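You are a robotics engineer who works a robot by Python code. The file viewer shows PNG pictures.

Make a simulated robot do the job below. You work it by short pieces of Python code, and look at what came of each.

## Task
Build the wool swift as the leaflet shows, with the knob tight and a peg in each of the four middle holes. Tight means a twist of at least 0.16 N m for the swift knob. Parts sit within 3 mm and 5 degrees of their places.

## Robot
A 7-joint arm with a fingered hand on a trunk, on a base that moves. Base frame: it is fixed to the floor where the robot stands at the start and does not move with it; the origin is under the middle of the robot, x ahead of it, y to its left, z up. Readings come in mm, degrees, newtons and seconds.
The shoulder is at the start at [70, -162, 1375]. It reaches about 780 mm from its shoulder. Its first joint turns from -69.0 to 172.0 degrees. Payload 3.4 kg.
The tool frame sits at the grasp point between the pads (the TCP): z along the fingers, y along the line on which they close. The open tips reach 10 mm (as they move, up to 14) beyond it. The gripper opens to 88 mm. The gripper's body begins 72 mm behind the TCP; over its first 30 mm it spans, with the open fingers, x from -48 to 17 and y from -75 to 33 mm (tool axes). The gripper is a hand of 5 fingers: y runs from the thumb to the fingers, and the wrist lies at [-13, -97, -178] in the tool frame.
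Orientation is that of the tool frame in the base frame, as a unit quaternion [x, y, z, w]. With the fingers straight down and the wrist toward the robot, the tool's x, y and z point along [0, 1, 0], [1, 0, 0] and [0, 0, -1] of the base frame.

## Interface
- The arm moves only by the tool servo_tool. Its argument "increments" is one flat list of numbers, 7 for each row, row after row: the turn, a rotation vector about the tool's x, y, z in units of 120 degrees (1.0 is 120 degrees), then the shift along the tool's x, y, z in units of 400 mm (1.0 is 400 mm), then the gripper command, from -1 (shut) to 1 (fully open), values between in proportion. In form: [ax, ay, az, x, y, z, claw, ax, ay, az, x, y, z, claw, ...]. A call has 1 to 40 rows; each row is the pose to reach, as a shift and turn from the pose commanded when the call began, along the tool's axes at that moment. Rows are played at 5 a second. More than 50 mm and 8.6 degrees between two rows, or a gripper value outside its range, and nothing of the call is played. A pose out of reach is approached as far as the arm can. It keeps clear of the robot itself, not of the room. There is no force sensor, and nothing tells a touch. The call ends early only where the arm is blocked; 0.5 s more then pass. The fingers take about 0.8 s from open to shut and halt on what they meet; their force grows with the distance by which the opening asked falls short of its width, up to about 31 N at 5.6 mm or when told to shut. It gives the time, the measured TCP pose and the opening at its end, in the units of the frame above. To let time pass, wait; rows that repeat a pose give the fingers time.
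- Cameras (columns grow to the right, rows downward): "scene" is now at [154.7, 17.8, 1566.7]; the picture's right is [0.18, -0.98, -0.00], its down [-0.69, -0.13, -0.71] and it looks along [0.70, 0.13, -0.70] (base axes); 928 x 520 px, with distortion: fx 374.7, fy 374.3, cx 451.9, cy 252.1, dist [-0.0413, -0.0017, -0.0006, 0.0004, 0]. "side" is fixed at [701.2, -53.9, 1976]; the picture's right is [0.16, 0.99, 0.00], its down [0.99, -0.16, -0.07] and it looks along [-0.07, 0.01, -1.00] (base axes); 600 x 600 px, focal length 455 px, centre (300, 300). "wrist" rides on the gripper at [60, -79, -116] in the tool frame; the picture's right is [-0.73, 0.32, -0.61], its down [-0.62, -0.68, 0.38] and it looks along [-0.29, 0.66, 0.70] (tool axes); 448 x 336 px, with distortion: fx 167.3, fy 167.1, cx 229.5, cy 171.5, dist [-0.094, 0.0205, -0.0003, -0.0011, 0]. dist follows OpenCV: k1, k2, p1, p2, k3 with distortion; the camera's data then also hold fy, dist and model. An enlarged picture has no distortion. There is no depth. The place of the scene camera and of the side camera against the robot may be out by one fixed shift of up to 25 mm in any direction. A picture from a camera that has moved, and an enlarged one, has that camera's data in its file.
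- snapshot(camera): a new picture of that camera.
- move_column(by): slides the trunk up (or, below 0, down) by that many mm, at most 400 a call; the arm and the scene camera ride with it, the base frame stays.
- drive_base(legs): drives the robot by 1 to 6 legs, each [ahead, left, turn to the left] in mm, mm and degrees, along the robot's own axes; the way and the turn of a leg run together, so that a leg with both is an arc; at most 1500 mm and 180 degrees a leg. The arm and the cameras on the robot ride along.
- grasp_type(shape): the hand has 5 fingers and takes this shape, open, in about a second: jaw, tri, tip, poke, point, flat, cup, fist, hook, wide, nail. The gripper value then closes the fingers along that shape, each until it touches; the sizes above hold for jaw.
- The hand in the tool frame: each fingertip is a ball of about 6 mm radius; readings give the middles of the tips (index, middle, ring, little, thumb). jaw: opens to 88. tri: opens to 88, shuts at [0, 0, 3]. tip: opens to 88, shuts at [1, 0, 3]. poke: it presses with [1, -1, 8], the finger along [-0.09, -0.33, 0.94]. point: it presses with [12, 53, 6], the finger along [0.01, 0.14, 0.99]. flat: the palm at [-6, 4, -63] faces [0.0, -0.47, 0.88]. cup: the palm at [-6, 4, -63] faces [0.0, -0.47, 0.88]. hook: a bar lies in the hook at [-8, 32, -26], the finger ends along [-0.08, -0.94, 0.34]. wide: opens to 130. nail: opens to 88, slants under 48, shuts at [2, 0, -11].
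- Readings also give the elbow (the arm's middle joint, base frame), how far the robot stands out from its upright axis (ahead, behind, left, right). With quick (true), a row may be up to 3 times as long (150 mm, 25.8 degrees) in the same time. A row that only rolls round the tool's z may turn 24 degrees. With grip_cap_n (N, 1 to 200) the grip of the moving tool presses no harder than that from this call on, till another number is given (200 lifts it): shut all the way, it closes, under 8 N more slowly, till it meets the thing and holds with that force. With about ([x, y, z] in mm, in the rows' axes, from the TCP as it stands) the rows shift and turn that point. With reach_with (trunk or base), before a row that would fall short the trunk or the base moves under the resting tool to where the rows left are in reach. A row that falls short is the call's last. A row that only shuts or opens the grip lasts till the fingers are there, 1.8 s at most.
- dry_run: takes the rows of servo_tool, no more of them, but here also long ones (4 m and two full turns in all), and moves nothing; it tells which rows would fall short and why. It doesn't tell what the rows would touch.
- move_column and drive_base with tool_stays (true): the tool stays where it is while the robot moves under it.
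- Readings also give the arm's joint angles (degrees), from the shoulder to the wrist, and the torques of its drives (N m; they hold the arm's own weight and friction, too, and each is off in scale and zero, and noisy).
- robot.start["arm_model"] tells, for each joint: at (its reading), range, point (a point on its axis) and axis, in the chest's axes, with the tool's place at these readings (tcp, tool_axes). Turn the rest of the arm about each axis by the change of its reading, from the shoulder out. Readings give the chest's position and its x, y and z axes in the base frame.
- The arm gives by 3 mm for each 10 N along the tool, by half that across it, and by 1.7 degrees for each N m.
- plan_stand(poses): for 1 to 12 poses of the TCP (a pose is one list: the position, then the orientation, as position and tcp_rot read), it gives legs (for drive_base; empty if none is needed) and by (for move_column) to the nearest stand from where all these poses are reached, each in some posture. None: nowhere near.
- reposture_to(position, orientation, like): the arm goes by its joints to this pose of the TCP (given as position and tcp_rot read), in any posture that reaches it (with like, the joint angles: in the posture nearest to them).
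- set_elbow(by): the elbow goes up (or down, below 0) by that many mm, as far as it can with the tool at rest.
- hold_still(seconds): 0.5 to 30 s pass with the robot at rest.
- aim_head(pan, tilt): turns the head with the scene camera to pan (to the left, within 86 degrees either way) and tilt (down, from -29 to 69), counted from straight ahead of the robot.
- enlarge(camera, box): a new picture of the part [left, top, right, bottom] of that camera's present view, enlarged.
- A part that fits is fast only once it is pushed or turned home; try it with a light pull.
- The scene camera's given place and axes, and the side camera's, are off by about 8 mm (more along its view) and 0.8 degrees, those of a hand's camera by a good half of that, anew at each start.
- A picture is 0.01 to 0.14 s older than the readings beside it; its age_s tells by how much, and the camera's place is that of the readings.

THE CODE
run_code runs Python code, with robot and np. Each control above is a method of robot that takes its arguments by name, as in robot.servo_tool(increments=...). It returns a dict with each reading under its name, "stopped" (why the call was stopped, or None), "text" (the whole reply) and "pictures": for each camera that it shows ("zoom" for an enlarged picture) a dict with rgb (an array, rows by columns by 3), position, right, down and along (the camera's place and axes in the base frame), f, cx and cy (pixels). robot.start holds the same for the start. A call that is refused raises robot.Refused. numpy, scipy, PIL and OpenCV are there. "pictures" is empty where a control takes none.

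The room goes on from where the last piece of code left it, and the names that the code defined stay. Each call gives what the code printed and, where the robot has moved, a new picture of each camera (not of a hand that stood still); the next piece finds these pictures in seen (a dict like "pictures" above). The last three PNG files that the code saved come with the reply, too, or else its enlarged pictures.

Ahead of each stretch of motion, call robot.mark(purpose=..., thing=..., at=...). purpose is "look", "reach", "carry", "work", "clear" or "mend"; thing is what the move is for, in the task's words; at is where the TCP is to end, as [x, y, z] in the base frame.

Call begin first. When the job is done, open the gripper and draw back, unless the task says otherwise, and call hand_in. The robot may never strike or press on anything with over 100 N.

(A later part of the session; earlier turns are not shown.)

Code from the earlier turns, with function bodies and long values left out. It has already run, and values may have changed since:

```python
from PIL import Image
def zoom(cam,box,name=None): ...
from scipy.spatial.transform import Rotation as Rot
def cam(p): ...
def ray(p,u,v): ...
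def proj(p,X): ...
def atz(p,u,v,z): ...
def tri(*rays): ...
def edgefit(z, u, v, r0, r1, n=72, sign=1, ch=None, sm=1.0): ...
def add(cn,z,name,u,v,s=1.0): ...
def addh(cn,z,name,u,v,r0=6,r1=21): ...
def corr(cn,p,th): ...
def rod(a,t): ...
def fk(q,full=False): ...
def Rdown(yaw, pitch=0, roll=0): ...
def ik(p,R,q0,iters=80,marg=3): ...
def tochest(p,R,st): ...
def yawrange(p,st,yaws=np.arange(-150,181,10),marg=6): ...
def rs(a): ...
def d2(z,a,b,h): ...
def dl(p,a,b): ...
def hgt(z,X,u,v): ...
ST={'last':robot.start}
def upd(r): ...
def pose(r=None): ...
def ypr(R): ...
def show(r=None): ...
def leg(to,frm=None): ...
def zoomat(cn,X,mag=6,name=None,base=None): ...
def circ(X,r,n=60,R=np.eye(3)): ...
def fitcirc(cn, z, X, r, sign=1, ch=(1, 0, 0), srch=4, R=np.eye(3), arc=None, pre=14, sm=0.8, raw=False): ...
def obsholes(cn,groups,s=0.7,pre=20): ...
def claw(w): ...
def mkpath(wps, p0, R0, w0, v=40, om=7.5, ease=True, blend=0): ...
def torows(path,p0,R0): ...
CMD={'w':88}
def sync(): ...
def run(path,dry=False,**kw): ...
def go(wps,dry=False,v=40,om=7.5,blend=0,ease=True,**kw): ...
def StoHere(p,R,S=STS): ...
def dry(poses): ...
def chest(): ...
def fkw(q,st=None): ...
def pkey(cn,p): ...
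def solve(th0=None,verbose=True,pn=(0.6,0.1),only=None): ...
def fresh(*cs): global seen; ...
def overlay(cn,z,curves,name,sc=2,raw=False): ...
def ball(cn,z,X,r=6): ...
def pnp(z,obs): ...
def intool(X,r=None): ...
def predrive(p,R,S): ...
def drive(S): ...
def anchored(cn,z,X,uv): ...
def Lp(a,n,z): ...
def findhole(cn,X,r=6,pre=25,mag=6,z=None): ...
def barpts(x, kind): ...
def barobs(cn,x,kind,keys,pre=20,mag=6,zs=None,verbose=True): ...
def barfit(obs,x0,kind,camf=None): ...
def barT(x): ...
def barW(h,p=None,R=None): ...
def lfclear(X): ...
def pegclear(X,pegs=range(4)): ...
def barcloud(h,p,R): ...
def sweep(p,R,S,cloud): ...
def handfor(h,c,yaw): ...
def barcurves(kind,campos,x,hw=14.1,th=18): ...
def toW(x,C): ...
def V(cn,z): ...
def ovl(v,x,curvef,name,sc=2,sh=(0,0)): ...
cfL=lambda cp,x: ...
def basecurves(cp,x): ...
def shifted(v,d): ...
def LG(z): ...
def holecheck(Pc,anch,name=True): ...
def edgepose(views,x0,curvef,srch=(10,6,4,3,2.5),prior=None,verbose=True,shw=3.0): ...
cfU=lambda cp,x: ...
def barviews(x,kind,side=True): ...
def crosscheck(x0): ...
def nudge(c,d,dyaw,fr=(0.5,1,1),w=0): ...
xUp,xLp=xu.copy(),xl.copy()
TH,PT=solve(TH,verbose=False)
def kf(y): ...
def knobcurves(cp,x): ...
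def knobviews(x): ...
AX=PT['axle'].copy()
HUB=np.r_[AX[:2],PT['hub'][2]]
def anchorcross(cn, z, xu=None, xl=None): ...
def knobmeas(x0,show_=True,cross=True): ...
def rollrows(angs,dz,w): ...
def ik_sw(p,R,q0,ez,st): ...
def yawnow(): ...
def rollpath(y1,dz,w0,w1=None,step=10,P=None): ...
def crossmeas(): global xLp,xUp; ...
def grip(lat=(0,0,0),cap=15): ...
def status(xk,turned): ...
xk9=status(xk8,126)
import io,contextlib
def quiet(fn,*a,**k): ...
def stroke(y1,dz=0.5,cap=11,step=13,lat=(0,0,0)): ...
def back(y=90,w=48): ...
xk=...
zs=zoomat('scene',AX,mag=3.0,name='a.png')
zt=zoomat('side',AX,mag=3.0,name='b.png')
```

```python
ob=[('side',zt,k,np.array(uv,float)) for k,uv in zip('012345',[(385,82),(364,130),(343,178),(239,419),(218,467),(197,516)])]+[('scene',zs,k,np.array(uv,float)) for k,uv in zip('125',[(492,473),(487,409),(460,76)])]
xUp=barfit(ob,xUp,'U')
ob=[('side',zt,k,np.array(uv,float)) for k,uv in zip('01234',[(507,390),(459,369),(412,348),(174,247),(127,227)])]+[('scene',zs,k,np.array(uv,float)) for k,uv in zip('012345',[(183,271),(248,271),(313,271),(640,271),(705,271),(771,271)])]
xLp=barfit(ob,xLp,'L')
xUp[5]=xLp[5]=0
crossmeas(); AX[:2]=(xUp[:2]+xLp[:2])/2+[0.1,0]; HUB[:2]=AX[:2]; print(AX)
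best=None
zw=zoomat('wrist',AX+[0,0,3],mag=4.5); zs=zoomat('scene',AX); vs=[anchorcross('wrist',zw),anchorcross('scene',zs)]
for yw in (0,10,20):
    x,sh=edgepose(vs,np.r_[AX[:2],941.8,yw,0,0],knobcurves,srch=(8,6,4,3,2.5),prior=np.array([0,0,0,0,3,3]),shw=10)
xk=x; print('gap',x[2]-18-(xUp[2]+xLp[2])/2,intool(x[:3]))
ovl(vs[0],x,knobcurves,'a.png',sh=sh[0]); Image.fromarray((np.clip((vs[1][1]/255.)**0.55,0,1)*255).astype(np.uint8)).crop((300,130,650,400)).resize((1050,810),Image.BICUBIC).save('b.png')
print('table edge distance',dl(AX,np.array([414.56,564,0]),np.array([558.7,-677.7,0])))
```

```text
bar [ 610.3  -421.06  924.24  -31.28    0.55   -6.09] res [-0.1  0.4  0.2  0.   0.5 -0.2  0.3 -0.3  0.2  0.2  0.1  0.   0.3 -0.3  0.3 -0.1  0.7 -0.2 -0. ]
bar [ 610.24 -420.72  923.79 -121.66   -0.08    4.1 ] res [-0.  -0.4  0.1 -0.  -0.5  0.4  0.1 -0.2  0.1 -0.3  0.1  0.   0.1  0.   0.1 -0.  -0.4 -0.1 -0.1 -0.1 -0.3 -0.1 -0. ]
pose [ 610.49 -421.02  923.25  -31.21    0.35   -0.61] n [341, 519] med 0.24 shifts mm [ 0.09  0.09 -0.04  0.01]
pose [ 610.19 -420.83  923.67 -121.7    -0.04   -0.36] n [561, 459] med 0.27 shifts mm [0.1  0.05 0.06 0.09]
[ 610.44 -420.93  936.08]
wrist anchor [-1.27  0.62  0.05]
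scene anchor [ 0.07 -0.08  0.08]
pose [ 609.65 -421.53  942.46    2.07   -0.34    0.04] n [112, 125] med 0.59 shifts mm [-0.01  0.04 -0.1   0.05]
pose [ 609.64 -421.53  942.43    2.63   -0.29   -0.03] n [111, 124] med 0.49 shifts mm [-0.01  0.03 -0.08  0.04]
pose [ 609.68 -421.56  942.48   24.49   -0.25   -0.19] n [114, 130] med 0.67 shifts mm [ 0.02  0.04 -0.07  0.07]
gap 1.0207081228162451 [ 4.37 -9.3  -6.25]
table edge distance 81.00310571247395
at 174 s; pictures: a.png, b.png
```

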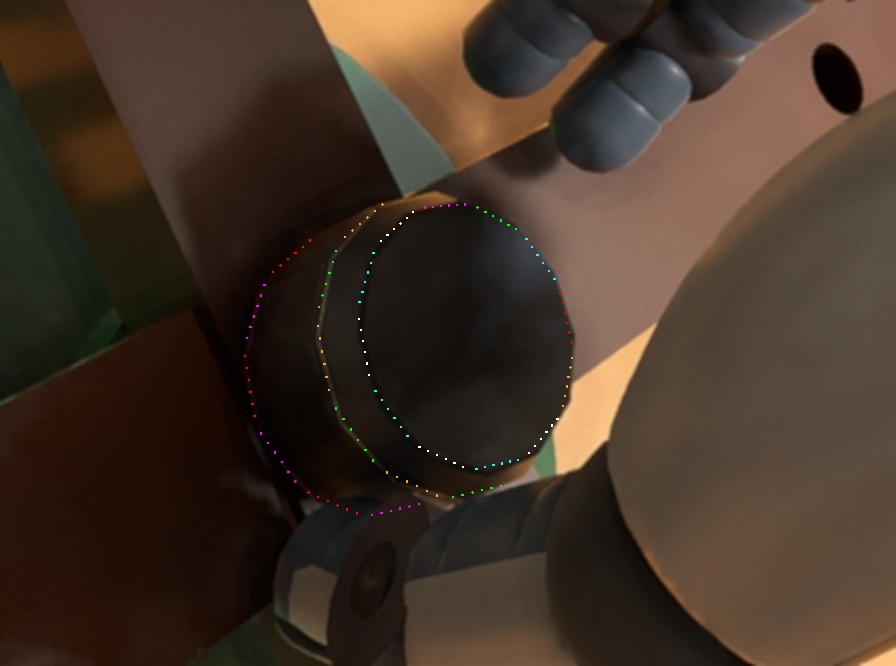

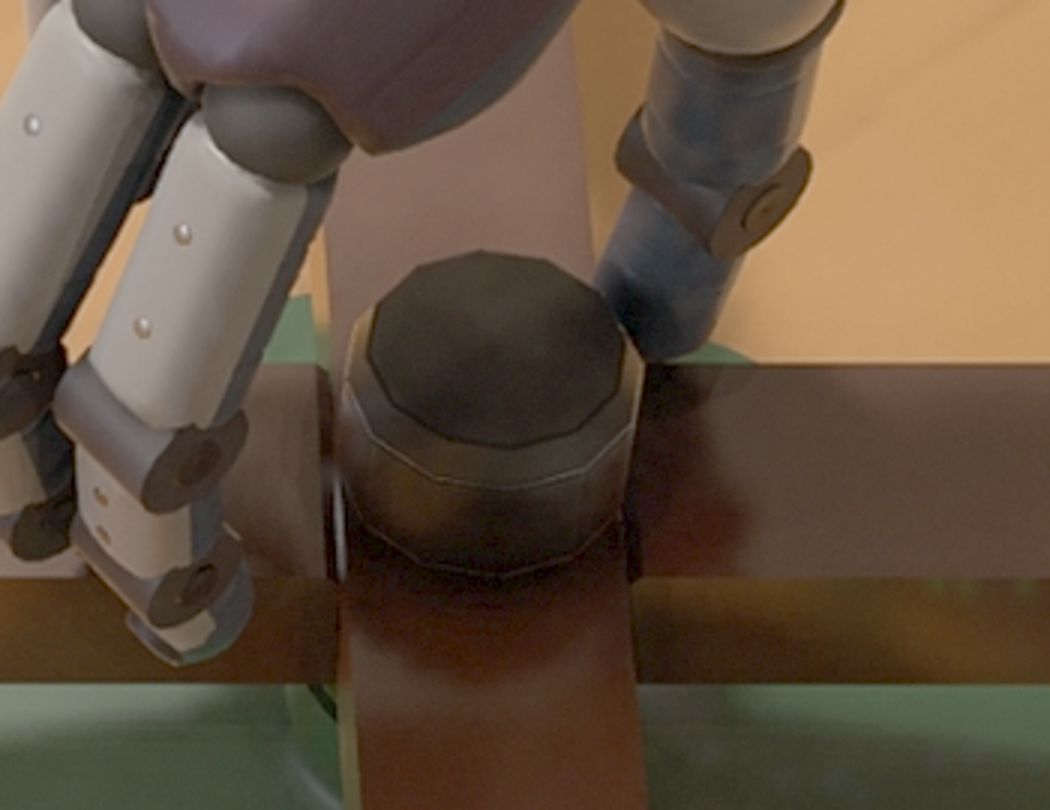

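```python
def twist(q,tq,tq0):
    p,R,pts,ax=fk(np.array(q),True); M=np.linalg.solve(ax[4:7],np.array(tq[4:7])-np.array(tq0[4:7]))
    wc=pts[5]; r=(p+R[:,2]*2-wc)/1000; rh=r/np.linalg.norm(r)
    tz=(rh@M)/(rh@R[:,2]); F=np.cross(M-tz*R[:,2],r)/(r@r)
    return round(float(tz),3),(R.T@F).round(1)
t0=[0,0,0,0,-0.5,0.05,0.03]; qq=[63.5,63.8,-93.2,107.8,31.4,-76.1,107.2]
for t in ([-0.44,-0.57,0.01],[-0.77,-0.71,-0.03],[-1.13,-0.72,0.02],[-0.83,-0.58,0.09],[-0.38,-0.69,0.01],[0.83,-1.6,-0.13]): print(twist(qq,[0]*4+t,t0))
print(twist([44.0,64.9,-68.7,109.1,27.0,-74.3,92.2],[0]*4+[-0.32,-1.54,-0.15],t0))
P=CMD['p'].copy(); R=CMD['R']; d=np.array([-3.5,-8.8,0])
run([(P+d*0.5,R,48),(P+d,R,48),(P+d,R,48)])
fresh('wrist','scene','side')
def knobfit(x0,yaws=(0,),name='a.png'):
    zw=zoomat('wrist',AX+[0,0,3],mag=4.5); zs=zoomat('scene',AX); vs=[anchorcross('wrist',zw),anchorcross('scene',zs)]; out=[]
    for yw in yaws:
        x=x0.copy(); x[3]+=yw; x[4:]=0
        x,sh=edgepose(vs,x,knobcurves,srch=(8,6,4,3,2.5),prior=np.array([0,0,0,0,5,5]),shw=10); out.append(x)
    ovl(vs[0],x,knobcurves,name,sh=sh[0]); dv=vs[0][0]['position']-corr('wrist',zw,TH)['position']
    print('knob in tool',intool(x[:3]-dv),'gap',round(x[2]-18-(xUp[2]+xLp[2])/2,2)); return x
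xk=knobfit(np.r_[AX[:2],942.3,0,0,0],yaws=(0,10,20,15))
TQ0=[robot.snapshot(camera='side').get('joint torques') for i in range(3)]; print(TQ0)
```

```text
(0.074, array([-2.8,  0.6, -0.1]))
(0.011, array([-3.1,  2.1, -0.9]))
(0.023, array([-2.6,  3.7, -1.8]))
(0.116, array([-2.1,  2.3, -1.1]))
(0.099, array([-3.4,  0.5, -0. ]))
(0.223, array([-9.2, -3.4,  2.5]))
(0.085, array([-7.6, -0.5,  0.8]))
t 175.1 p [ 611.2 -421.6  935.2] ypr [89.77  0.11 -0.11] w 48.6 q [66.4, 60.2, -89.4, 62.4, 128.4, -69.7, -101.9] base [141.8, -88.1, 0.9] chest [142.5, -90.0, 1286.4]
  err [ 0.41 -0.26  0.66] [ 0.14 -0.06 -0.23] tq [9.18, 3.58, 3.93, -0.13, 0.47, -0.12, 0.01]
wrist anchor [-0.95  0.32 -0.09]
scene anchor [ 0.02 -0.06  0.03]
pose [ 609.58 -421.55  942.54    2.24   -0.24    0.07] n [116, 130] med 0.49 shifts mm [-0.01  0.03 -0.09  0.04]
pose [ 609.56 -421.55  942.59    2.51   -0.23    0.06] n [114, 127] med 0.49 shifts mm [-0.01  0.03 -0.09  0.04]
pose [ 609.85 -421.71  942.29   26.28   -0.12   -0.08] n [117, 133] med 0.62 shifts mm [ 0.04  0.05 -0.05  0.08]
pose [ 609.69 -421.63  942.47    8.76   -0.19   -0.  ] n [113, 124] med 0.61 shifts mm [ 0.02  0.04 -0.06  0.06]
knob in tool [ 0.55 -0.37 -7.36] gap 1.01
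[None, None, None]
at 175 s; pictures: scene, wrist, side, a.png
```

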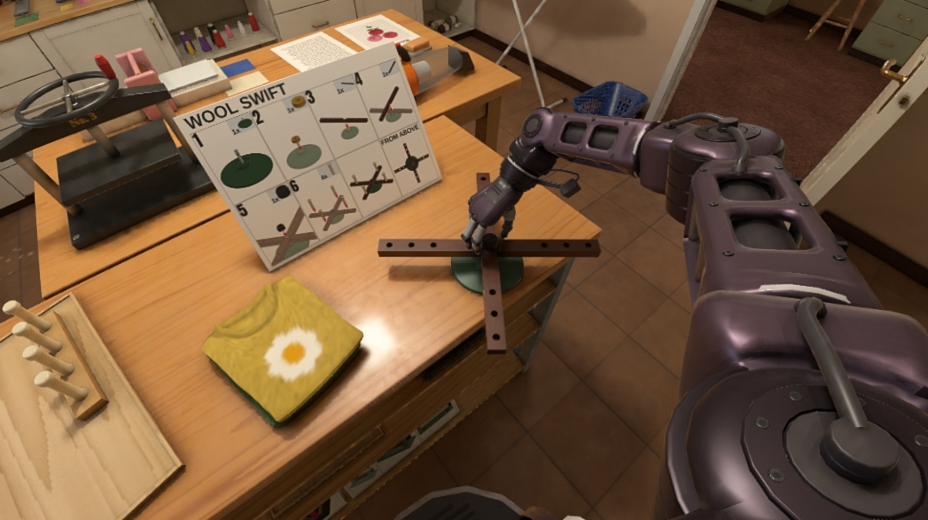

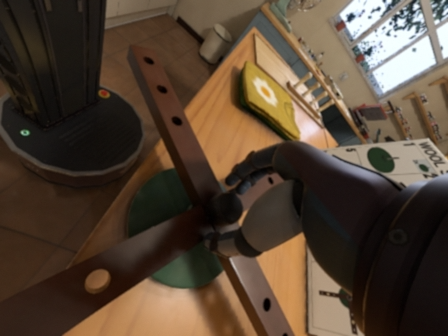

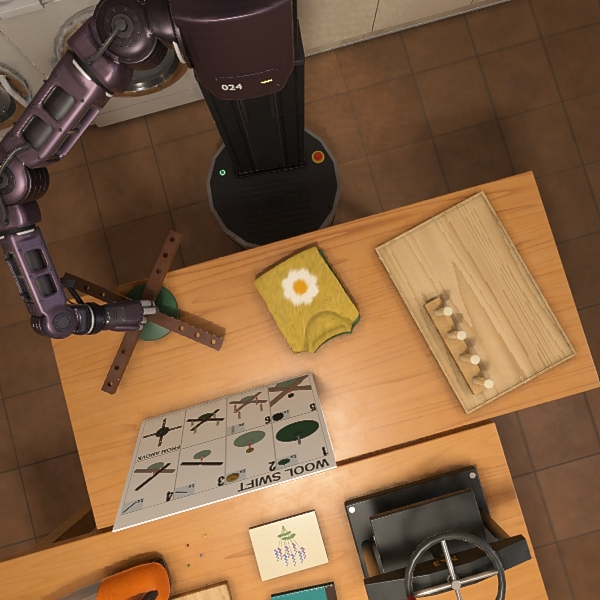

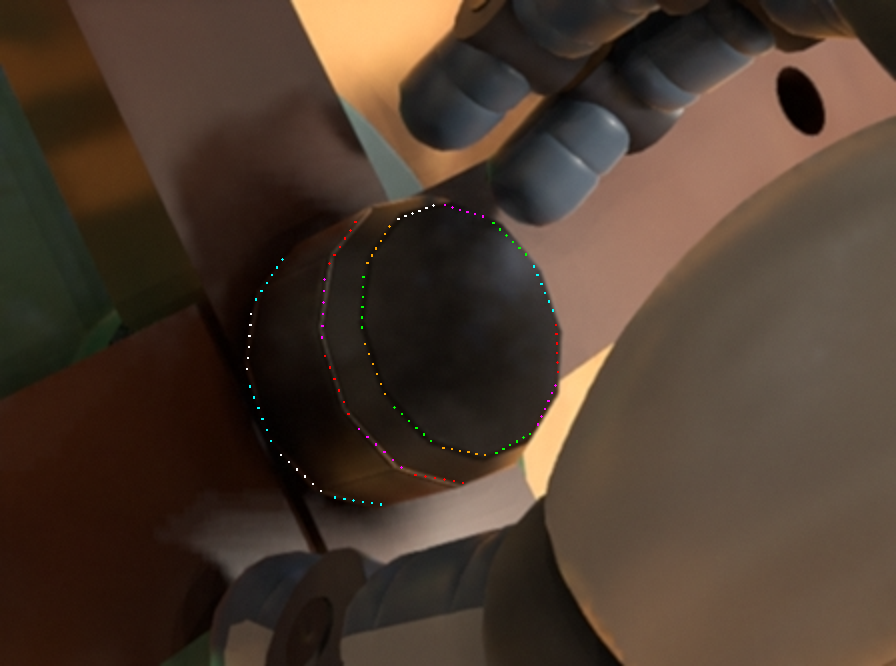

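```python
FREE=[([66.4,60.2,-89.4,62.4,128.4,-69.7,-101.9],[0.42,-0.05,0.03]),([68.6,59.0,-93.3,62.3,130.3,-68.0,-101.7],[0.38,-0.03,0.04]),([54.8,58.8,-68.9,64.2,116.8,-73.3,-95.1],[0.39,0.07,0.04]),
([44.0,65.1,-68.8,109.0,27.1,-74.5,92.1],[-0.5,0.06,0.025]),([51.9,68.6,-69.2,82,114.8,-52.3,-67.2],[0.48,0.17,-0.03]),([46.4,91.4,-69.7,108.5,116,-41.4,-56.4],[0.38,0.24,-0.01]),
([42.6,91.3,-94.4,122.9,43.3,-11.7,16.3],[-0.02,0.44,0.04]),([59.3,76.6,-74.1,97.1,98.7,-42.9,-28.9],[0.13,0.57,0.07]),([64.8,63.1,-73.6,76.4,114.2,-61.6,-64.4],[0.36,0.26,0.05]),([52.4,57.4,-71.7,64.5,116.7,-54.0,-76.5],[0.4,0.13,0.05]),([40.3,77.1,-71.7,95.6,113.6,-36.3,-63.1],[0.21,0.34,0.07]),([48.5,68.4,-64.9,81.6,111.7,-53.0,-64.3],[0.32,0.33,0.05])]
def gA(q):
    p,R,pts,ax=fk(np.array(q),True); return np.c_[ax[4:7]@R[:,:2],np.eye(3)]
A=np.vstack([gA(q) for q,_ in FREE]); b=np.concatenate([t for _,t in FREE]); GP=np.linalg.lstsq(A,b,rcond=None)[0]; print(GP,(A@GP-b).reshape(-1,3).std(0))
def tw(r=None):
    r=r or ST['last']; return twist(r['joint angles'],r['joint torques'],np.r_[np.zeros(4),gA(r['joint angles'])@GP])
print('free',tw())
P=CMD['p']+[0,0,-0.3]; R=CMD['R']
run([(P,R,38),(P,R,0),(P,R,0)],grip_cap_n=22); print('gripped',tw(),ST['last']['fingertips'])
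def crossyaw():
    zt=zoom('side',[50,215,250,415]); x,_=edgepose([V('side',zt)],xUp,cfU,srch=(14,10,6,4,3,2.5),prior=np.array([0,0,100,0,100,100]),shw=50,verbose=False); return x
y=yawnow(); print(crossyaw())
for i in range(4):
    P=CMD['p'].copy(); R=CMD['R']
    run([(P,R@Rot.from_euler('z',a,degrees=True).as_matrix(),0) for a in (3,6)])
    t,F=tw(); xc=crossyaw(); ft=ST['last']['fingertips']; print('== twist',t,'F',F,'cross',xc[[0,1,3]],ft[0],ft[1],ft[4])
    if t>0.34 or np.hypot(*F[:2])>7 or abs(xc[3]-xUp[3])>3 or np.linalg.norm(xc[:2]-xUp[:2])>2: break
fresh('wrist','scene','side')
xk2_=knobfit(np.r_[AX[:2],942.3,2.3,0,0],yaws=(-20,-10,0))
```

```text
[-0.48  0.02 -0.01  0.07  0.02] [0.06 0.06 0.03]
free (-0.044, array([ 0.2,  0.3, -0.2]))
t 177.8 p [ 610.9 -421.8  935. ] ypr [89.89  0.11 -0.23] w 19.1 q [66.4, 60.2, -89.4, 62.5, 128.3, -69.7, -101.9] base [141.8, -88.1, 0.9] chest [142.7, -90.2, 1286.4]
  err [ 0.11 -0.46  0.76] [ 0.14 -0.18 -0.11] tq [11.12, 4.02, 4.93, 0.32, 0.8, -0.05, 0.11]
gripped (0.07, array([-0.1,  1.6, -0.8])) [[8.6, 16.8, 3.3], [-7.6, 16.2, 3.1], [-21.5, -6.9, -52.9], [-30.5, -4.9, -57.7], [-0.3, -15.9, 1.6]]
[ 610.44 -421.06  923.25  -31.2     0.35   -0.61]
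t 178.6 p [ 610.9 -422.   935. ] ypr [84.27 -0.22  0.13] w 18.9 q [68.0, 62.2, -92.7, 65.5, 130.7, -64.8, -97.6] base [141.7, -88.1, 0.9] chest [142.9, -91.1, 1285.8]
  err [ 0.11 -0.66  0.76] [0.49 0.16 0.27] tq [11.02, 3.89, 5.98, -0.18, 0.97, 0.43, 0.05]
== twist 0.067 F [-2.3  2.4 -1.1] cross [ 610.51 -421.11  -31.2 ] [8.6, 16.8, 3.3] [-8.4, 18.5, 3.1] [-1.1, -16.0, 2.1]
t 179.4 p [ 609.  -420.5  934.7] ypr [78.41 -0.13 -0.1 ] w 17.9 q [67.3, 64.4, -92.4, 69.2, 130.3, -59.9, -92.3] base [141.7, -88.1, 0.9] chest [141.5, -90.4, 1286.2]
  err [-1.79  0.84  0.46] [ 0.35 -0.07  0.41] tq [12.28, 3.57, 6.67, -0.18, 0.99, 0.99, 0.04]
== twist 0.129 F [-4.4  2.9 -1.2] cross [ 610.54 -421.12  -31.2 ] [7.8, 16.3, 3.1] [-8.4, 18.5, 3.1] [-2.7, -16.1, 2.3]
t 180.3 p [ 608.8 -420.2  934.7] ypr [72.51  0.02  0.11] w 16.8 q [66.9, 66.3, -92.5, 72.7, 129.6, -55.0, -86.3] base [141.8, -88.1, 0.9] chest [141.8, -90.7, 1286.2]
  err [-1.99  1.14  0.46] [0.27 0.17 0.51] tq [11.28, 3.59, 6.95, -0.1, 1.13, 1.14, 0.17]
== twist 0.261 F [-4.1  3.9 -1.8] cross [ 610.52 -421.1   -31.22] [9.7, 15.3, 3.8] [-6.9, 18.1, 2.7] [-3.7, -15.9, 1.7]
t 181.1 p [ 610.1 -421.2  934.6] ypr [66.46  0.    0.  ] w 16.8 q [66.7, 68.1, -92.8, 76.0, 128.2, -50.0, -80.1] base [141.8, -88.1, 0.9] chest [143.2, -89.7, 1285.7]
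  err [-0.69  0.14  0.36] [0.25 0.05 0.46] tq [10.1, 5.7, 6.18, -0.81, 0.71, 0.65, 0.22]
== twist 0.258 F [-1.5  1.7 -0.8] cross [ 610.57 -421.1   -31.23] [9.6, 16.0, 2.7] [-6.5, 16.3, 2.5] [-3.5, -17.0, 2.2]
wrist anchor [-0.79  0.18 -0.47]
scene anchor [-0.1  -0.22  0.02]
pose [ 609.32 -421.45  942.74  -27.12   -0.32    0.02] n [106, 119] med 0.53 shifts mm [-0.07  0.04 -0.11 -0.06]
pose [ 609.34 -421.45  942.74    0.55   -0.26   -0.19] n [99, 120] med 0.52 shifts mm [-0.09  0.03 -0.1  -0.07]
pose [ 609.38 -421.41  942.71    0.86   -0.29   -0.22] n [107, 120] med 0.47 shifts mm [-0.1   0.03 -0.09 -0.08]
knob in tool [-0.22 -0.32 -8.58] gap 1.25
at 181 s; pictures: scene, wrist, side, a.png
```

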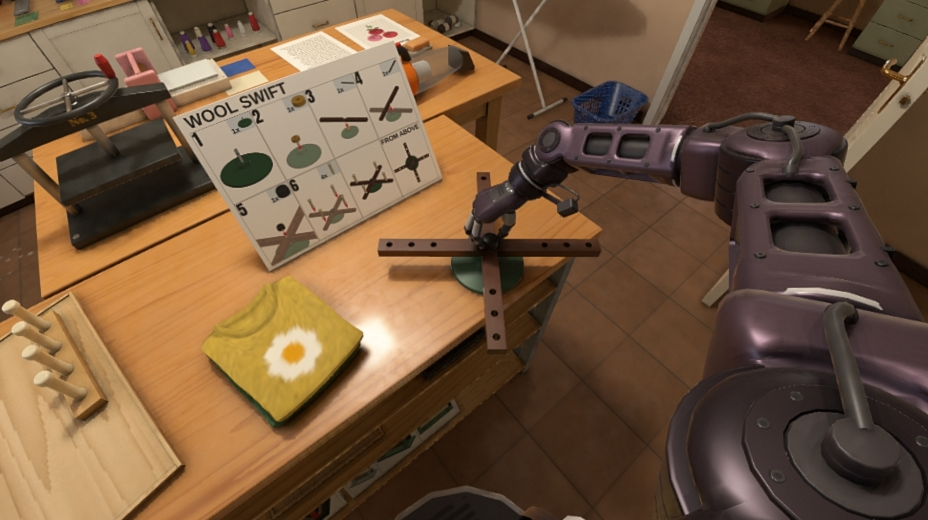

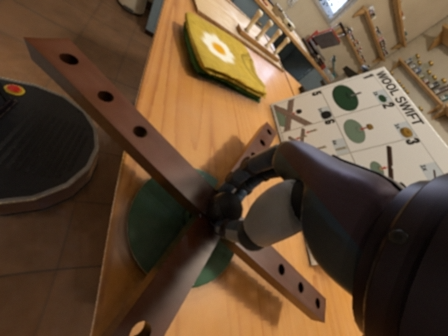

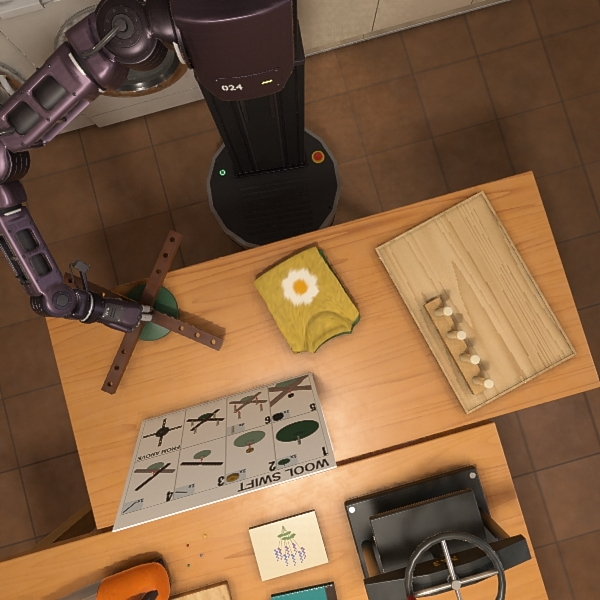

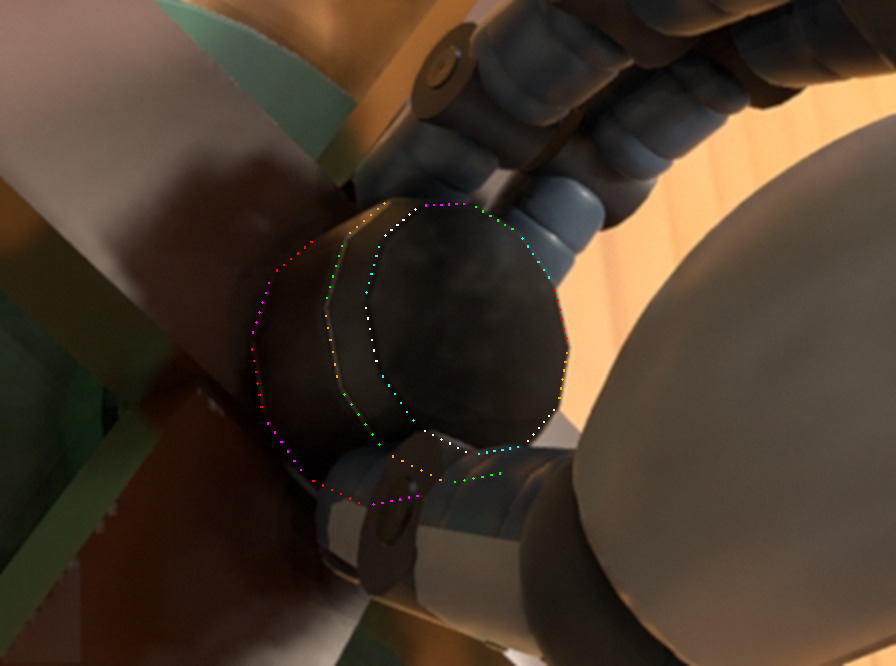

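```python
for i in range(2):
    P=CMD['p'].copy(); R=CMD['R']
    run([(P,R@Rot.from_euler('z',a,degrees=True).as_matrix(),0) for a in (2.5,5)],grip_cap_n=30)
    t,F=tw(); xc=crossyaw(); ft=ST['last']['fingertips']; print('== twist',t,'F',F,'cross',xc[[0,1,3]],ft[0],ft[1],ft[4])
    if t>0.36 or np.hypot(*F[:2])>7 or abs(xc[3]-xUp[3])>3 or np.linalg.norm(xc[:2]-xUp[:2])>2: break
fresh('wrist','scene','side')
xk3_=knobfit(np.r_[AX[:2],942.3,0.8,0,0],yaws=(-15,-7,0))
```

```text
t 182.0 p [ 613.6 -425.9  934.4] ypr [60.93 -0.31 -0.28] w 15.7 q [66.4, 69.7, -93.0, 78.5, 127.1, -45.4, -75.1] base [141.9, -88.2, 0.9] chest [143.5, -93.0, 1287.0]
  err [ 2.81 -4.56  0.16] [ 0.39 -0.34 -0.07] tq [8.01, 2.78, 4.73, 2.5, 1.31, -0.61, 0.34]
== twist 0.105 F [ 5.5  3.5 -2.2] cross [ 608.98 -420.6   -32.07] [10.9, 18.5, 4.3] [-9.5, 11.2, 1.9] [-2.6, -13.1, 0.3]
t 183.0 p [ 611.7 -423.3  935.2] ypr [55.92 -0.32 -0.26] w 15.7 q [66.5, 71.1, -93.9, 81.6, 124.8, -40.9, -68.5] base [141.7, -88.1, 0.9] chest [142.4, -92.8, 1286.6]
  err [ 0.91 -1.96  0.96] [ 0.37 -0.34 -0.08] tq [8.79, 1.42, 4.98, 1.89, 1.16, -0.27, 0.34]
== twist 0.15 F [ 4.5  3.  -1.9] cross [ 608.99 -420.61  -32.09] [10.2, 18.4, 2.6] [-11.2, 11.1, 0.9] [-4.9, -12.7, 0.6]
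wrist anchor [ 1.16 -1.44  0.21]
scene anchor [-0.16 -0.48  0.08]
pose [ 609.36 -421.4   942.09  -20.9     0.03    0.03] n [85, 107] med 0.7 shifts mm [0.28 0.02 0.06 0.27]
pose [ 609.64 -421.69  941.88   -0.41   -0.      0.12] n [93, 102] med 0.58 shifts mm [0.38 0.03 0.06 0.37]
pose [ 609.7  -421.73  941.79   -0.06    0.03    0.1 ] n [95, 91] med 0.5 shifts mm [0.36 0.02 0.08 0.35]
knob in tool [ 4.27  0.77 -6.39] gap 0.33
at 183 s; pictures: scene, wrist, side, a.png
```

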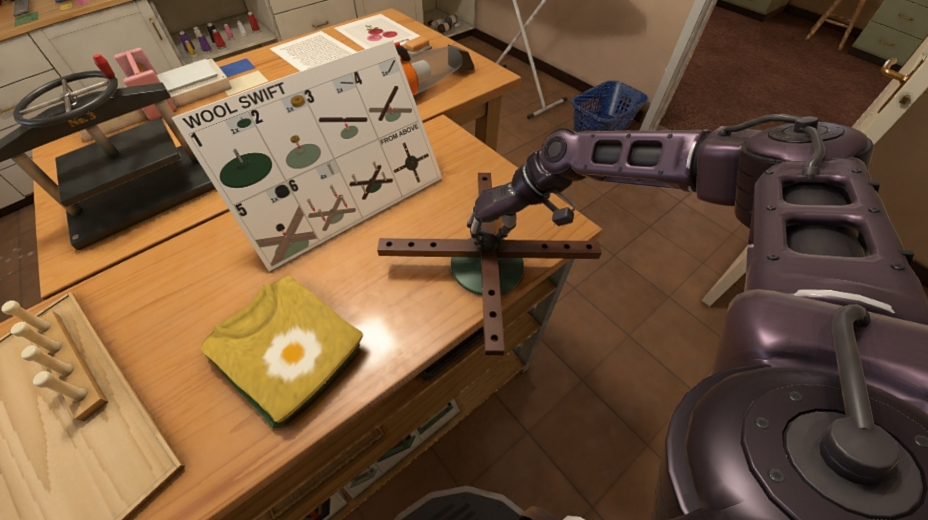

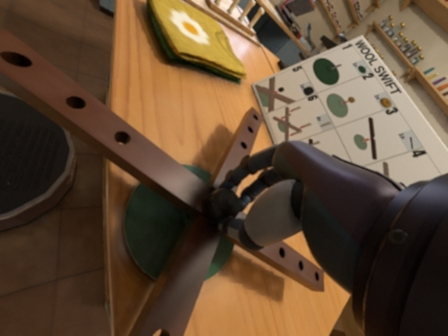

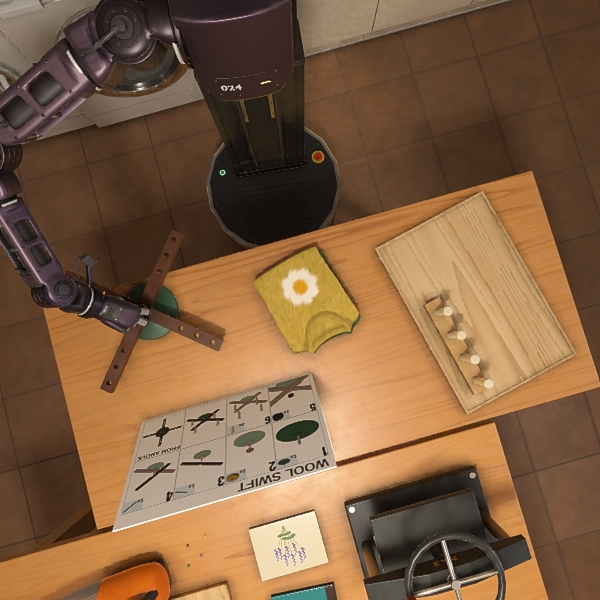

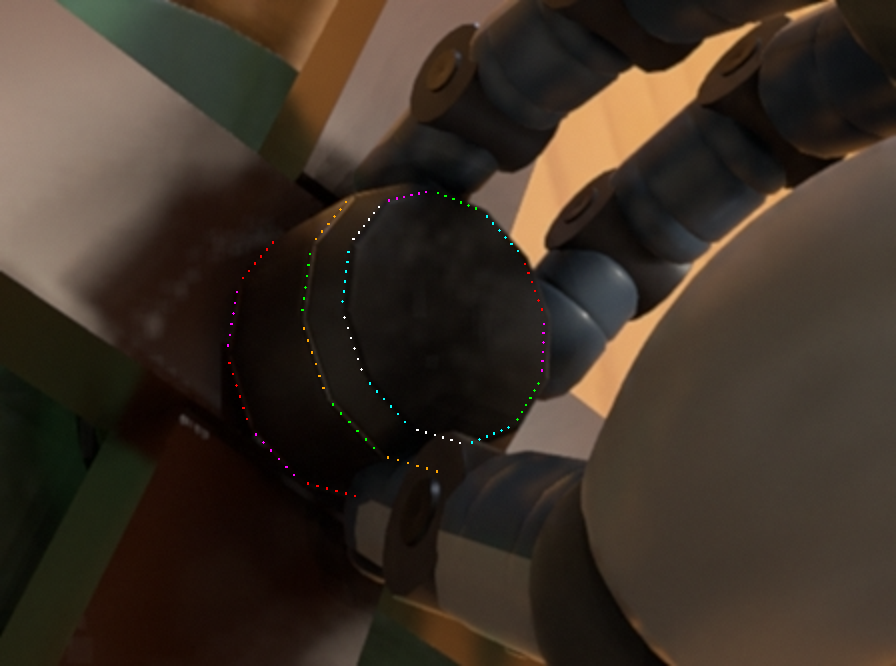

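```python
def tqavg(n=4):
    T=[ST['last']['joint torques']]
    for i in range(n): T.append(upd(robot.hold_still(seconds=0.5))['joint torques'])
    return np.array(T)
Ta=tqavg(3); print(Ta); qa=ST['last']['joint angles']; show()
P=CMD['p'].copy(); R=CMD['R']
run([(P,R,26),(P,R,48)])
Tb=tqavg(3); print(Tb); show()
print(twist(qa,Ta.mean(0),Tb.mean(0)), tw(), gA(qa)@GP)
fresh('wrist','scene','side'); crossmeas(); AX[:2]=(xUp[:2]+xLp[:2])/2+[0.1,0]
xk4_=knobfit(np.r_[AX[:2],942.3,0,0,0],yaws=(-15,-7,0))
```

```text
[[ 8.79  1.42  4.98  1.89  1.16 -0.27  0.34]
 [ 7.73  1.03  4.51  2.99  1.43 -1.06  0.33]
 [ 8.31  1.5   4.9   2.98  1.42 -0.84  0.31]
 [ 8.32  1.77  4.97  3.07  1.46 -0.82  0.32]]
t 184.6 p [ 613.2 -425.1  934.9] ypr [55.56 -0.1  -0.33] w 14.9 q [66.7, 71.1, -94.0, 81.6, 124.4, -40.8, -68.0] base [141.8, -88.1, 0.9] chest [144.3, -91.4, 1285.1]
t 186.5 p [ 610.5 -421.3  937.1] ypr [55.92  0.11 -0.03] w 48.0 q [66.9, 71.1, -94.2, 81.9, 124.1, -41.2, -67.4] base [141.8, -88.1, 0.9] chest [142.8, -91.2, 1286.0]
  err [-0.29  0.04  2.86] [ 0.14  0.09 -0.08] tq [7.79, 3.77, 4.41, 0.18, 0.32, 0.24, 0.01]
[[7.79 3.77 4.41 0.18 0.32 0.24 0.01]
 [7.9  3.63 4.47 0.12 0.33 0.21 0.03]
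 [7.84 3.8  4.37 0.17 0.3  0.22 0.02]
 [7.86 3.81 4.43 0.26 0.32 0.21 0.04]]
t 188.1 p [ 610.5 -421.2  937.2] ypr [55.81  0.11 -0.03] w 47.9 q [66.9, 71.1, -94.2, 82.0, 124.1, -41.2, -67.4] base [141.8, -88.1, 0.9] chest [142.8, -91.2, 1286.0]
(0.045, array([ 6.9,  3.3, -2.2])) (-0.003, array([ 0.2,  0.1, -0.1])) [0.29 0.23 0.04]
pose [ 606.6  -419.41  923.36  -33.84    0.13   -0.69] n [315, 559] med 0.24 shifts mm [-0.06  0.11 -0.09  0.05]
pose [ 614.85 -424.03  911.53 -120.66    4.08    1.1 ] n [481, 317] med 0.45 shifts mm [-0.05  0.06 -0.07  0.05]
wrist anchor [ 1.95 -1.27  1.  ]
scene anchor [-0.03 -0.2   0.06]
pose [ 607.21 -421.98  945.1    -6.82    0.03    0.1 ] n [116, 57] med 0.61 shifts mm [-0.06  0.   -0.04 -0.05]
pose [ 607.73 -422.06  944.3    -1.15   -0.03    0.19] n [121, 50] med 0.58 shifts mm [-0.02 -0.02 -0.   -0.02]
pose [ 607.88 -422.    944.1    -1.01   -0.04    0.17] n [117, 51] med 0.61 shifts mm [-0.01  0.01 -0.04 -0.01]
knob in tool [ 4.04 -2.18 -5.9 ] gap 8.65
at 188 s; pictures: scene, wrist, side, a.png
```

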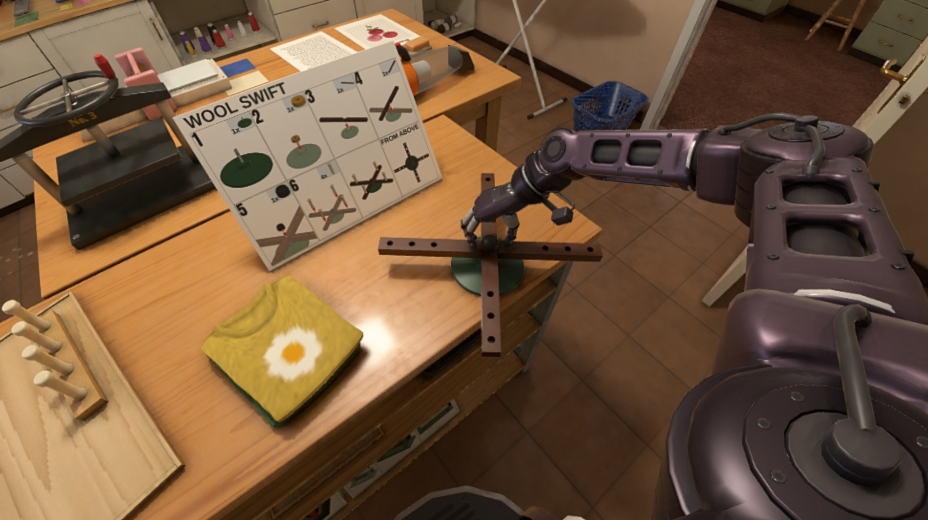

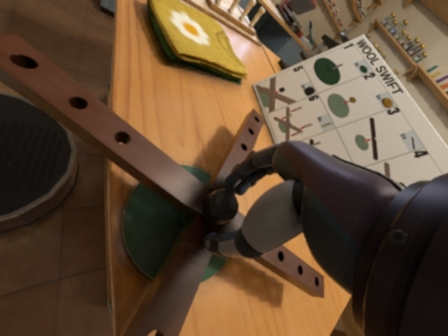

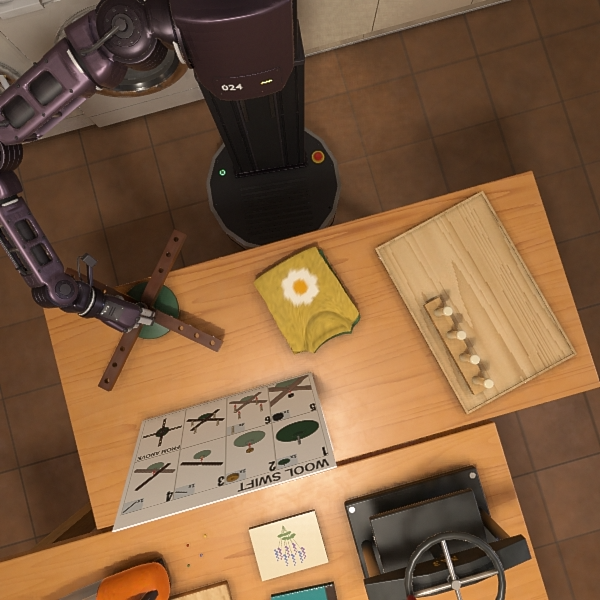

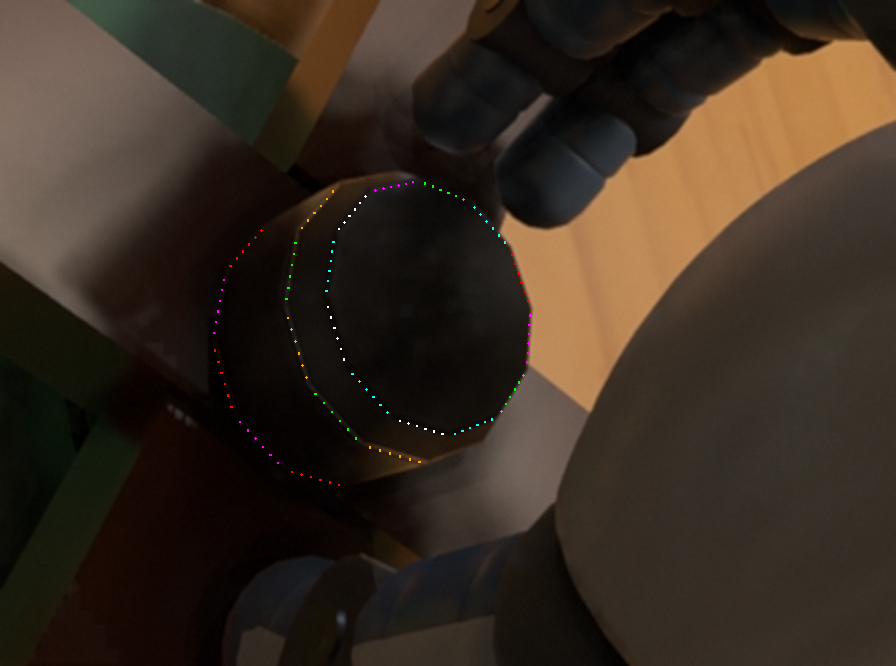

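```python
xLp=np.r_[xUp[:3]+[-0.3,0.2,0.3],xUp[3]-90.5,0,0]; crossmeas(); AX[:2]=(xUp[:2]+xLp[:2])/2+[0.1,0]; print(AX)
xk4_=knobfit(np.r_[AX[:2],942.3,-1,0,0],yaws=(-15,-7,0))
zw=zoomat('wrist',AX+[0,0,3],mag=4.5); dv=anchorcross('wrist',zw)[0]['position']-corr('wrist',zw,TH)['position']
true=pose()[0]+dv; d=(xk4_[:3]+np.r_[AX[:2],xk4_[2]])/2-true; print(d)
```

```text
pose [ 606.6  -419.41  923.28  -33.84    0.14   -0.69] n [309, 557] med 0.24 shifts mm [-0.03  0.12 -0.12  0.05]
pose [ 606.57 -419.45  923.5  -123.91   -0.06    0.48] n [558, 478] med 0.28 shifts mm [0.08 0.04 0.05 0.15]
[ 606.68 -419.43  936.08]
wrist anchor [-0.57  1.01  0.06]
scene anchor [ 0.   -0.09  0.04]
pose [ 605.94 -419.22  942.29  -15.89   -0.13    0.09] n [106, 136] med 0.71 shifts mm [ 0.04  0.07 -0.09  0.06]
pose [ 606.03 -419.45  942.04   -1.44   -0.21    0.07] n [115, 132] med 0.65 shifts mm [ 0.1   0.06 -0.07  0.11]
pose [ 606.07 -419.44  941.98   -1.73   -0.2     0.11] n [114, 131] med 0.61 shifts mm [ 0.1   0.07 -0.07  0.11]
knob in tool [ 3.61 -1.56 -4.72] gap 0.59
wrist anchor [-0.58  1.03  0.06]
[-3.54  0.74  4.72]
at 188 s; pictures: a.png
```

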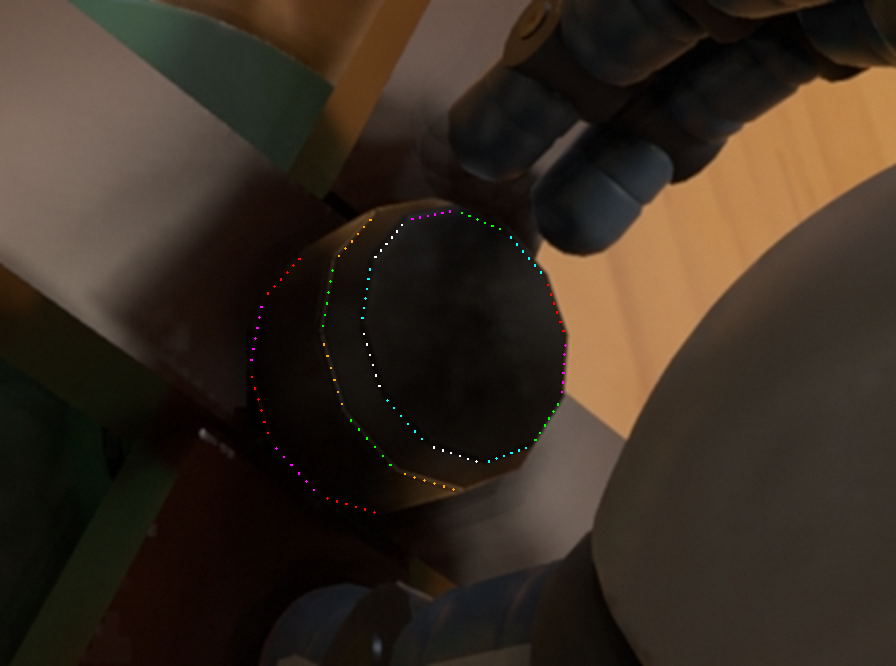

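```python
P=CMD['p']+[-3.2,0.7,-1.2]
path=rollpath(76,0,48,step=8,P=P); run(path+[path[-1]])
fresh('wrist','scene','side'); print(tw())
xk5_=knobfit(xk4_,yaws=(0,))
```

```text
t 189.9 p [ 608.5 -421.2  933.2] ypr [75.86  0.1  -0.13] w 47.9 q [68.3, 65.7, -94.2, 71.4, 130.8, -57.3, -90.1] base [141.8, -88.1, 0.9] chest [141.8, -90.5, 1283.8]
  err [ 0.91 -0.56  0.16] [ 0.12 -0.05 -0.14] tq [8.45, 3.04, 4.18, -0.19, 0.45, 0.03, 0.01]
(-0.038, array([ 0. ,  0.3, -0.2]))
wrist anchor [-0.85 -0.25 -0.74]
scene anchor [ 0.05 -0.02  0.04]
pose [ 605.91 -419.51  942.19   -2.78   -0.21   -0.  ] n [117, 129] med 0.48 shifts mm [ 0.07  0.06 -0.05  0.1 ]
knob in tool [ 2.14  1.44 -9.74] gap 0.81
at 190 s; pictures: scene, wrist, side, a.png
```

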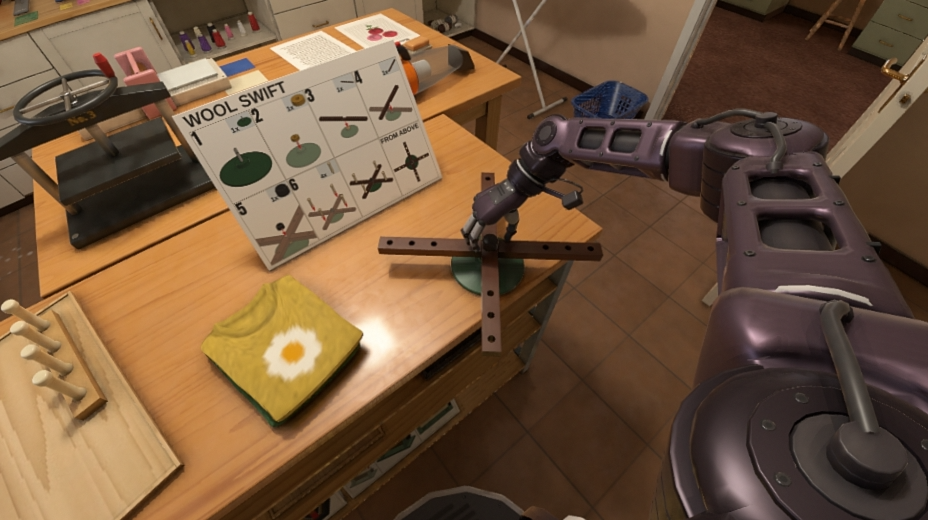

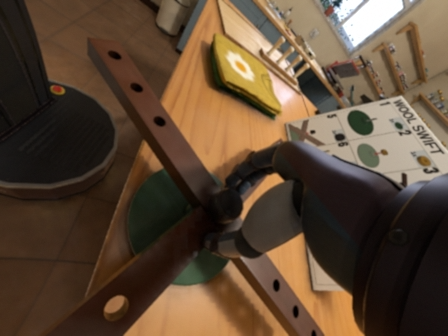

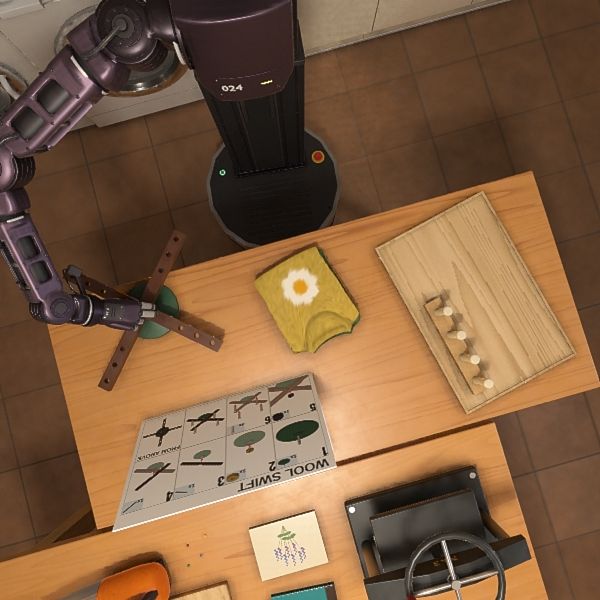

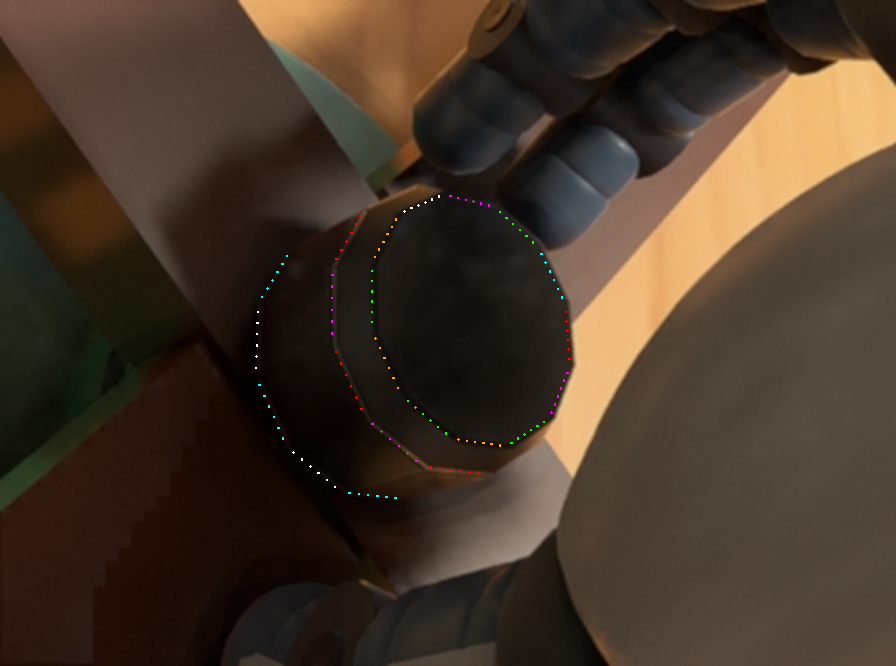

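```python
R=CMD['R']; P=CMD['p']+R@[1.0,0.9,-1.3]
run([(P,R,48),(P,R,38),(P,R,0),(P,R,0)],grip_cap_n=26); ft=ST['last']['fingertips']; print('gripped',tw(),ft[0],ft[1],ft[4])
tprev=0
for i in range(4):
    P=CMD['p'].copy(); R=CMD['R']
    run([(P,R@Rot.from_euler('z',a,degrees=True).as_matrix(),0) for a in (2.75,5.5)])
    t,F=tw(); xc=crossyaw(); ft=ST['last']['fingertips']; print('== twist',t,'F',F,'cross',xc[[0,1,3]],ft[0],ft[1],ft[4])
    if t>0.31 or (i>1 and t<tprev+0.01) or np.hypot(*F[:2])>6.5 or abs(xc[3]-xUp[3])>2 or np.linalg.norm(xc[:2]-xUp[:2])>1.0: break
    tprev=t
Tl=ST['last']['joint torques']; ql=ST['last']['joint angles']
P=CMD['p'].copy(); R=CMD['R']
run([(P,R,26),(P,R,48)]); print('released',tw(),'twist by difference',twist(ql,Tl,ST['last']['joint torques']))
fresh('wrist','scene','side'); crossmeas(); AX[:2]=(xUp[:2]+xLp[:2])/2+[0.1,0]
xk6_=knobfit(xk5_,yaws=(-15,-7,0))
```

```text
t 191.7 p [ 607.4 -419.2  934.7] ypr [75.64 -0.11  0.01] w 21.4 q [68.4, 66.1, -94.2, 72.4, 130.5, -56.9, -89.4] base [141.8, -88.1, 0.9] chest [142.0, -90.4, 1283.8]
  err [0.57 0.32 0.36] [ 0.36  0.04 -0.36] tq [8.73, 3.6, 4.15, 0.09, 0.29, -0.12, 0.06]
gripped (0.007, array([ 0.9, -0.6,  0.3])) [7.8, 16.9, 2.5] [-8.2, 17.0, 3.0] [0.6, -17.2, 2.2]
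t 193.5 p [ 607.9 -419.1  934.9] ypr [70.55 -0.02 -0.11] w 19.3 q [68.2, 67.7, -94.3, 75.5, 129.5, -52.4, -84.0] base [141.8, -88.1, 0.9] chest [142.0, -90.7, 1283.7]
  err [1.07 0.42 0.56] [ 0.23 -0.06  0.05] tq [10.05, 3.62, 5.3, -0.14, 0.56, 0.12, 0.05]
== twist -0.001 F [ 0.   1.  -0.5] cross [ 606.68 -419.54  -33.97] [7.8, 16.9, 2.5] [-7.2, 15.8, 3.5] [0.6, -17.2, 2.2]
t 194.4 p [ 607.6 -419.5  935.3] ypr [65.18  0.11 -0.02] w 18.4 q [68.2, 69.2, -94.8, 78.4, 127.9, -48.0, -78.0] base [141.8, -88.1, 0.9] chest [142.1, -91.0, 1283.7]
  err [0.77 0.02 0.96] [0.14 0.08 0.18] tq [9.23, 3.07, 5.69, 0.13, 0.87, 0.08, 0.1]
== twist -0.006 F [ 1.   2.6 -1.5] cross [ 606.7  -419.54  -34.02] [9.0, 15.8, 3.2] [-6.6, 16.9, 3.3] [-2.2, -17.0, 2.3]
t 195.2 p [ 607.1 -419.6  935.1] ypr [59.84 -0.33  0.09] w 17.9 q [67.9, 70.7, -95.2, 81.1, 126.6, -43.6, -72.3] base [141.7, -88.1, 0.9] chest [141.4, -90.9, 1283.8]
  err [ 0.27 -0.08  0.76] [ 0.58 -0.04  0.34] tq [9.67, 3.82, 5.93, 0.06, 0.69, 0.87, 0.22]
== twist 0.261 F [-1.8  2.4 -1.1] cross [ 606.63 -419.5   -34.06] [9.0, 15.2, 3.2] [-6.6, 16.6, 3.2] [-3.3, -16.3, 1.5]
t 195.9 p [ 606.5 -418.9  935.3] ypr [54.62 -0.03 -0.11] w 17.3 q [68.3, 72.1, -96.4, 84.3, 123.4, -39.0, -65.2] base [141.8, -88.1, 0.9] chest [141.2, -90.3, 1284.3]
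  err [-0.33  0.62  0.96] [ 0.21 -0.05  0.62] tq [10.45, 4.08, 6.29, -0.32, 0.56, 1.31, 0.26]
== twist 0.362 F [-3.3  2.7 -1.2] cross [ 606.63 -419.51  -34.1 ] [8.5, 14.6, 3.5] [-7.1, 16.8, 2.7] [-4.3, -15.9, 2.5]
t 197.7 p [ 607.8 -418.7  935.8] ypr [54.    0.11 -0.04] w 47.0 q [68.6, 72.2, -96.5, 84.5, 122.9, -38.7, -64.2] base [141.8, -88.1, 0.9] chest [141.7, -90.1, 1284.3]
  err [0.97 0.82 1.46] [ 0.14  0.09 -0.  ] tq [7.61, 3.15, 4.46, 0.17, 0.29, 0.25, 0.01]
released (-0.039, array([ 0.1,  0.2, -0.1])) twist by difference (0.398, array([-3.3,  2.5, -1.1]))
pose [ 606.69 -419.47  923.27  -34.12    0.06   -0.63] n [312, 564] med 0.24 shifts mm [-0.06  0.04 -0.03 -0.06]
pose [ 606.62 -419.6   923.5  -123.89   -0.      0.34] n [557, 396] med 0.27 shifts mm [0.1  0.02 0.08 0.09]
wrist anchor [-0.91  0.92 -0.33]
scene anchor [ 0.04 -0.11  0.07]
pose [ 606.13 -419.47  942.25  -20.87   -0.11   -0.01] n [111, 124] med 0.68 shifts mm [ 0.05  0.09 -0.11  0.07]
pose [ 606.22 -419.63  941.79   -1.94   -0.09   -0.12] n [99, 127] med 0.54 shifts mm [ 0.09  0.06 -0.03  0.1 ]
pose [ 606.1  -419.59  941.96   -0.75   -0.05   -0.06] n [102, 125] med 0.51 shifts mm [ 0.09  0.07 -0.05  0.11]
knob in tool [-0.43 -1.94 -6.49] gap 0.57
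at 198 s; pictures: scene, wrist, side, a.png
```

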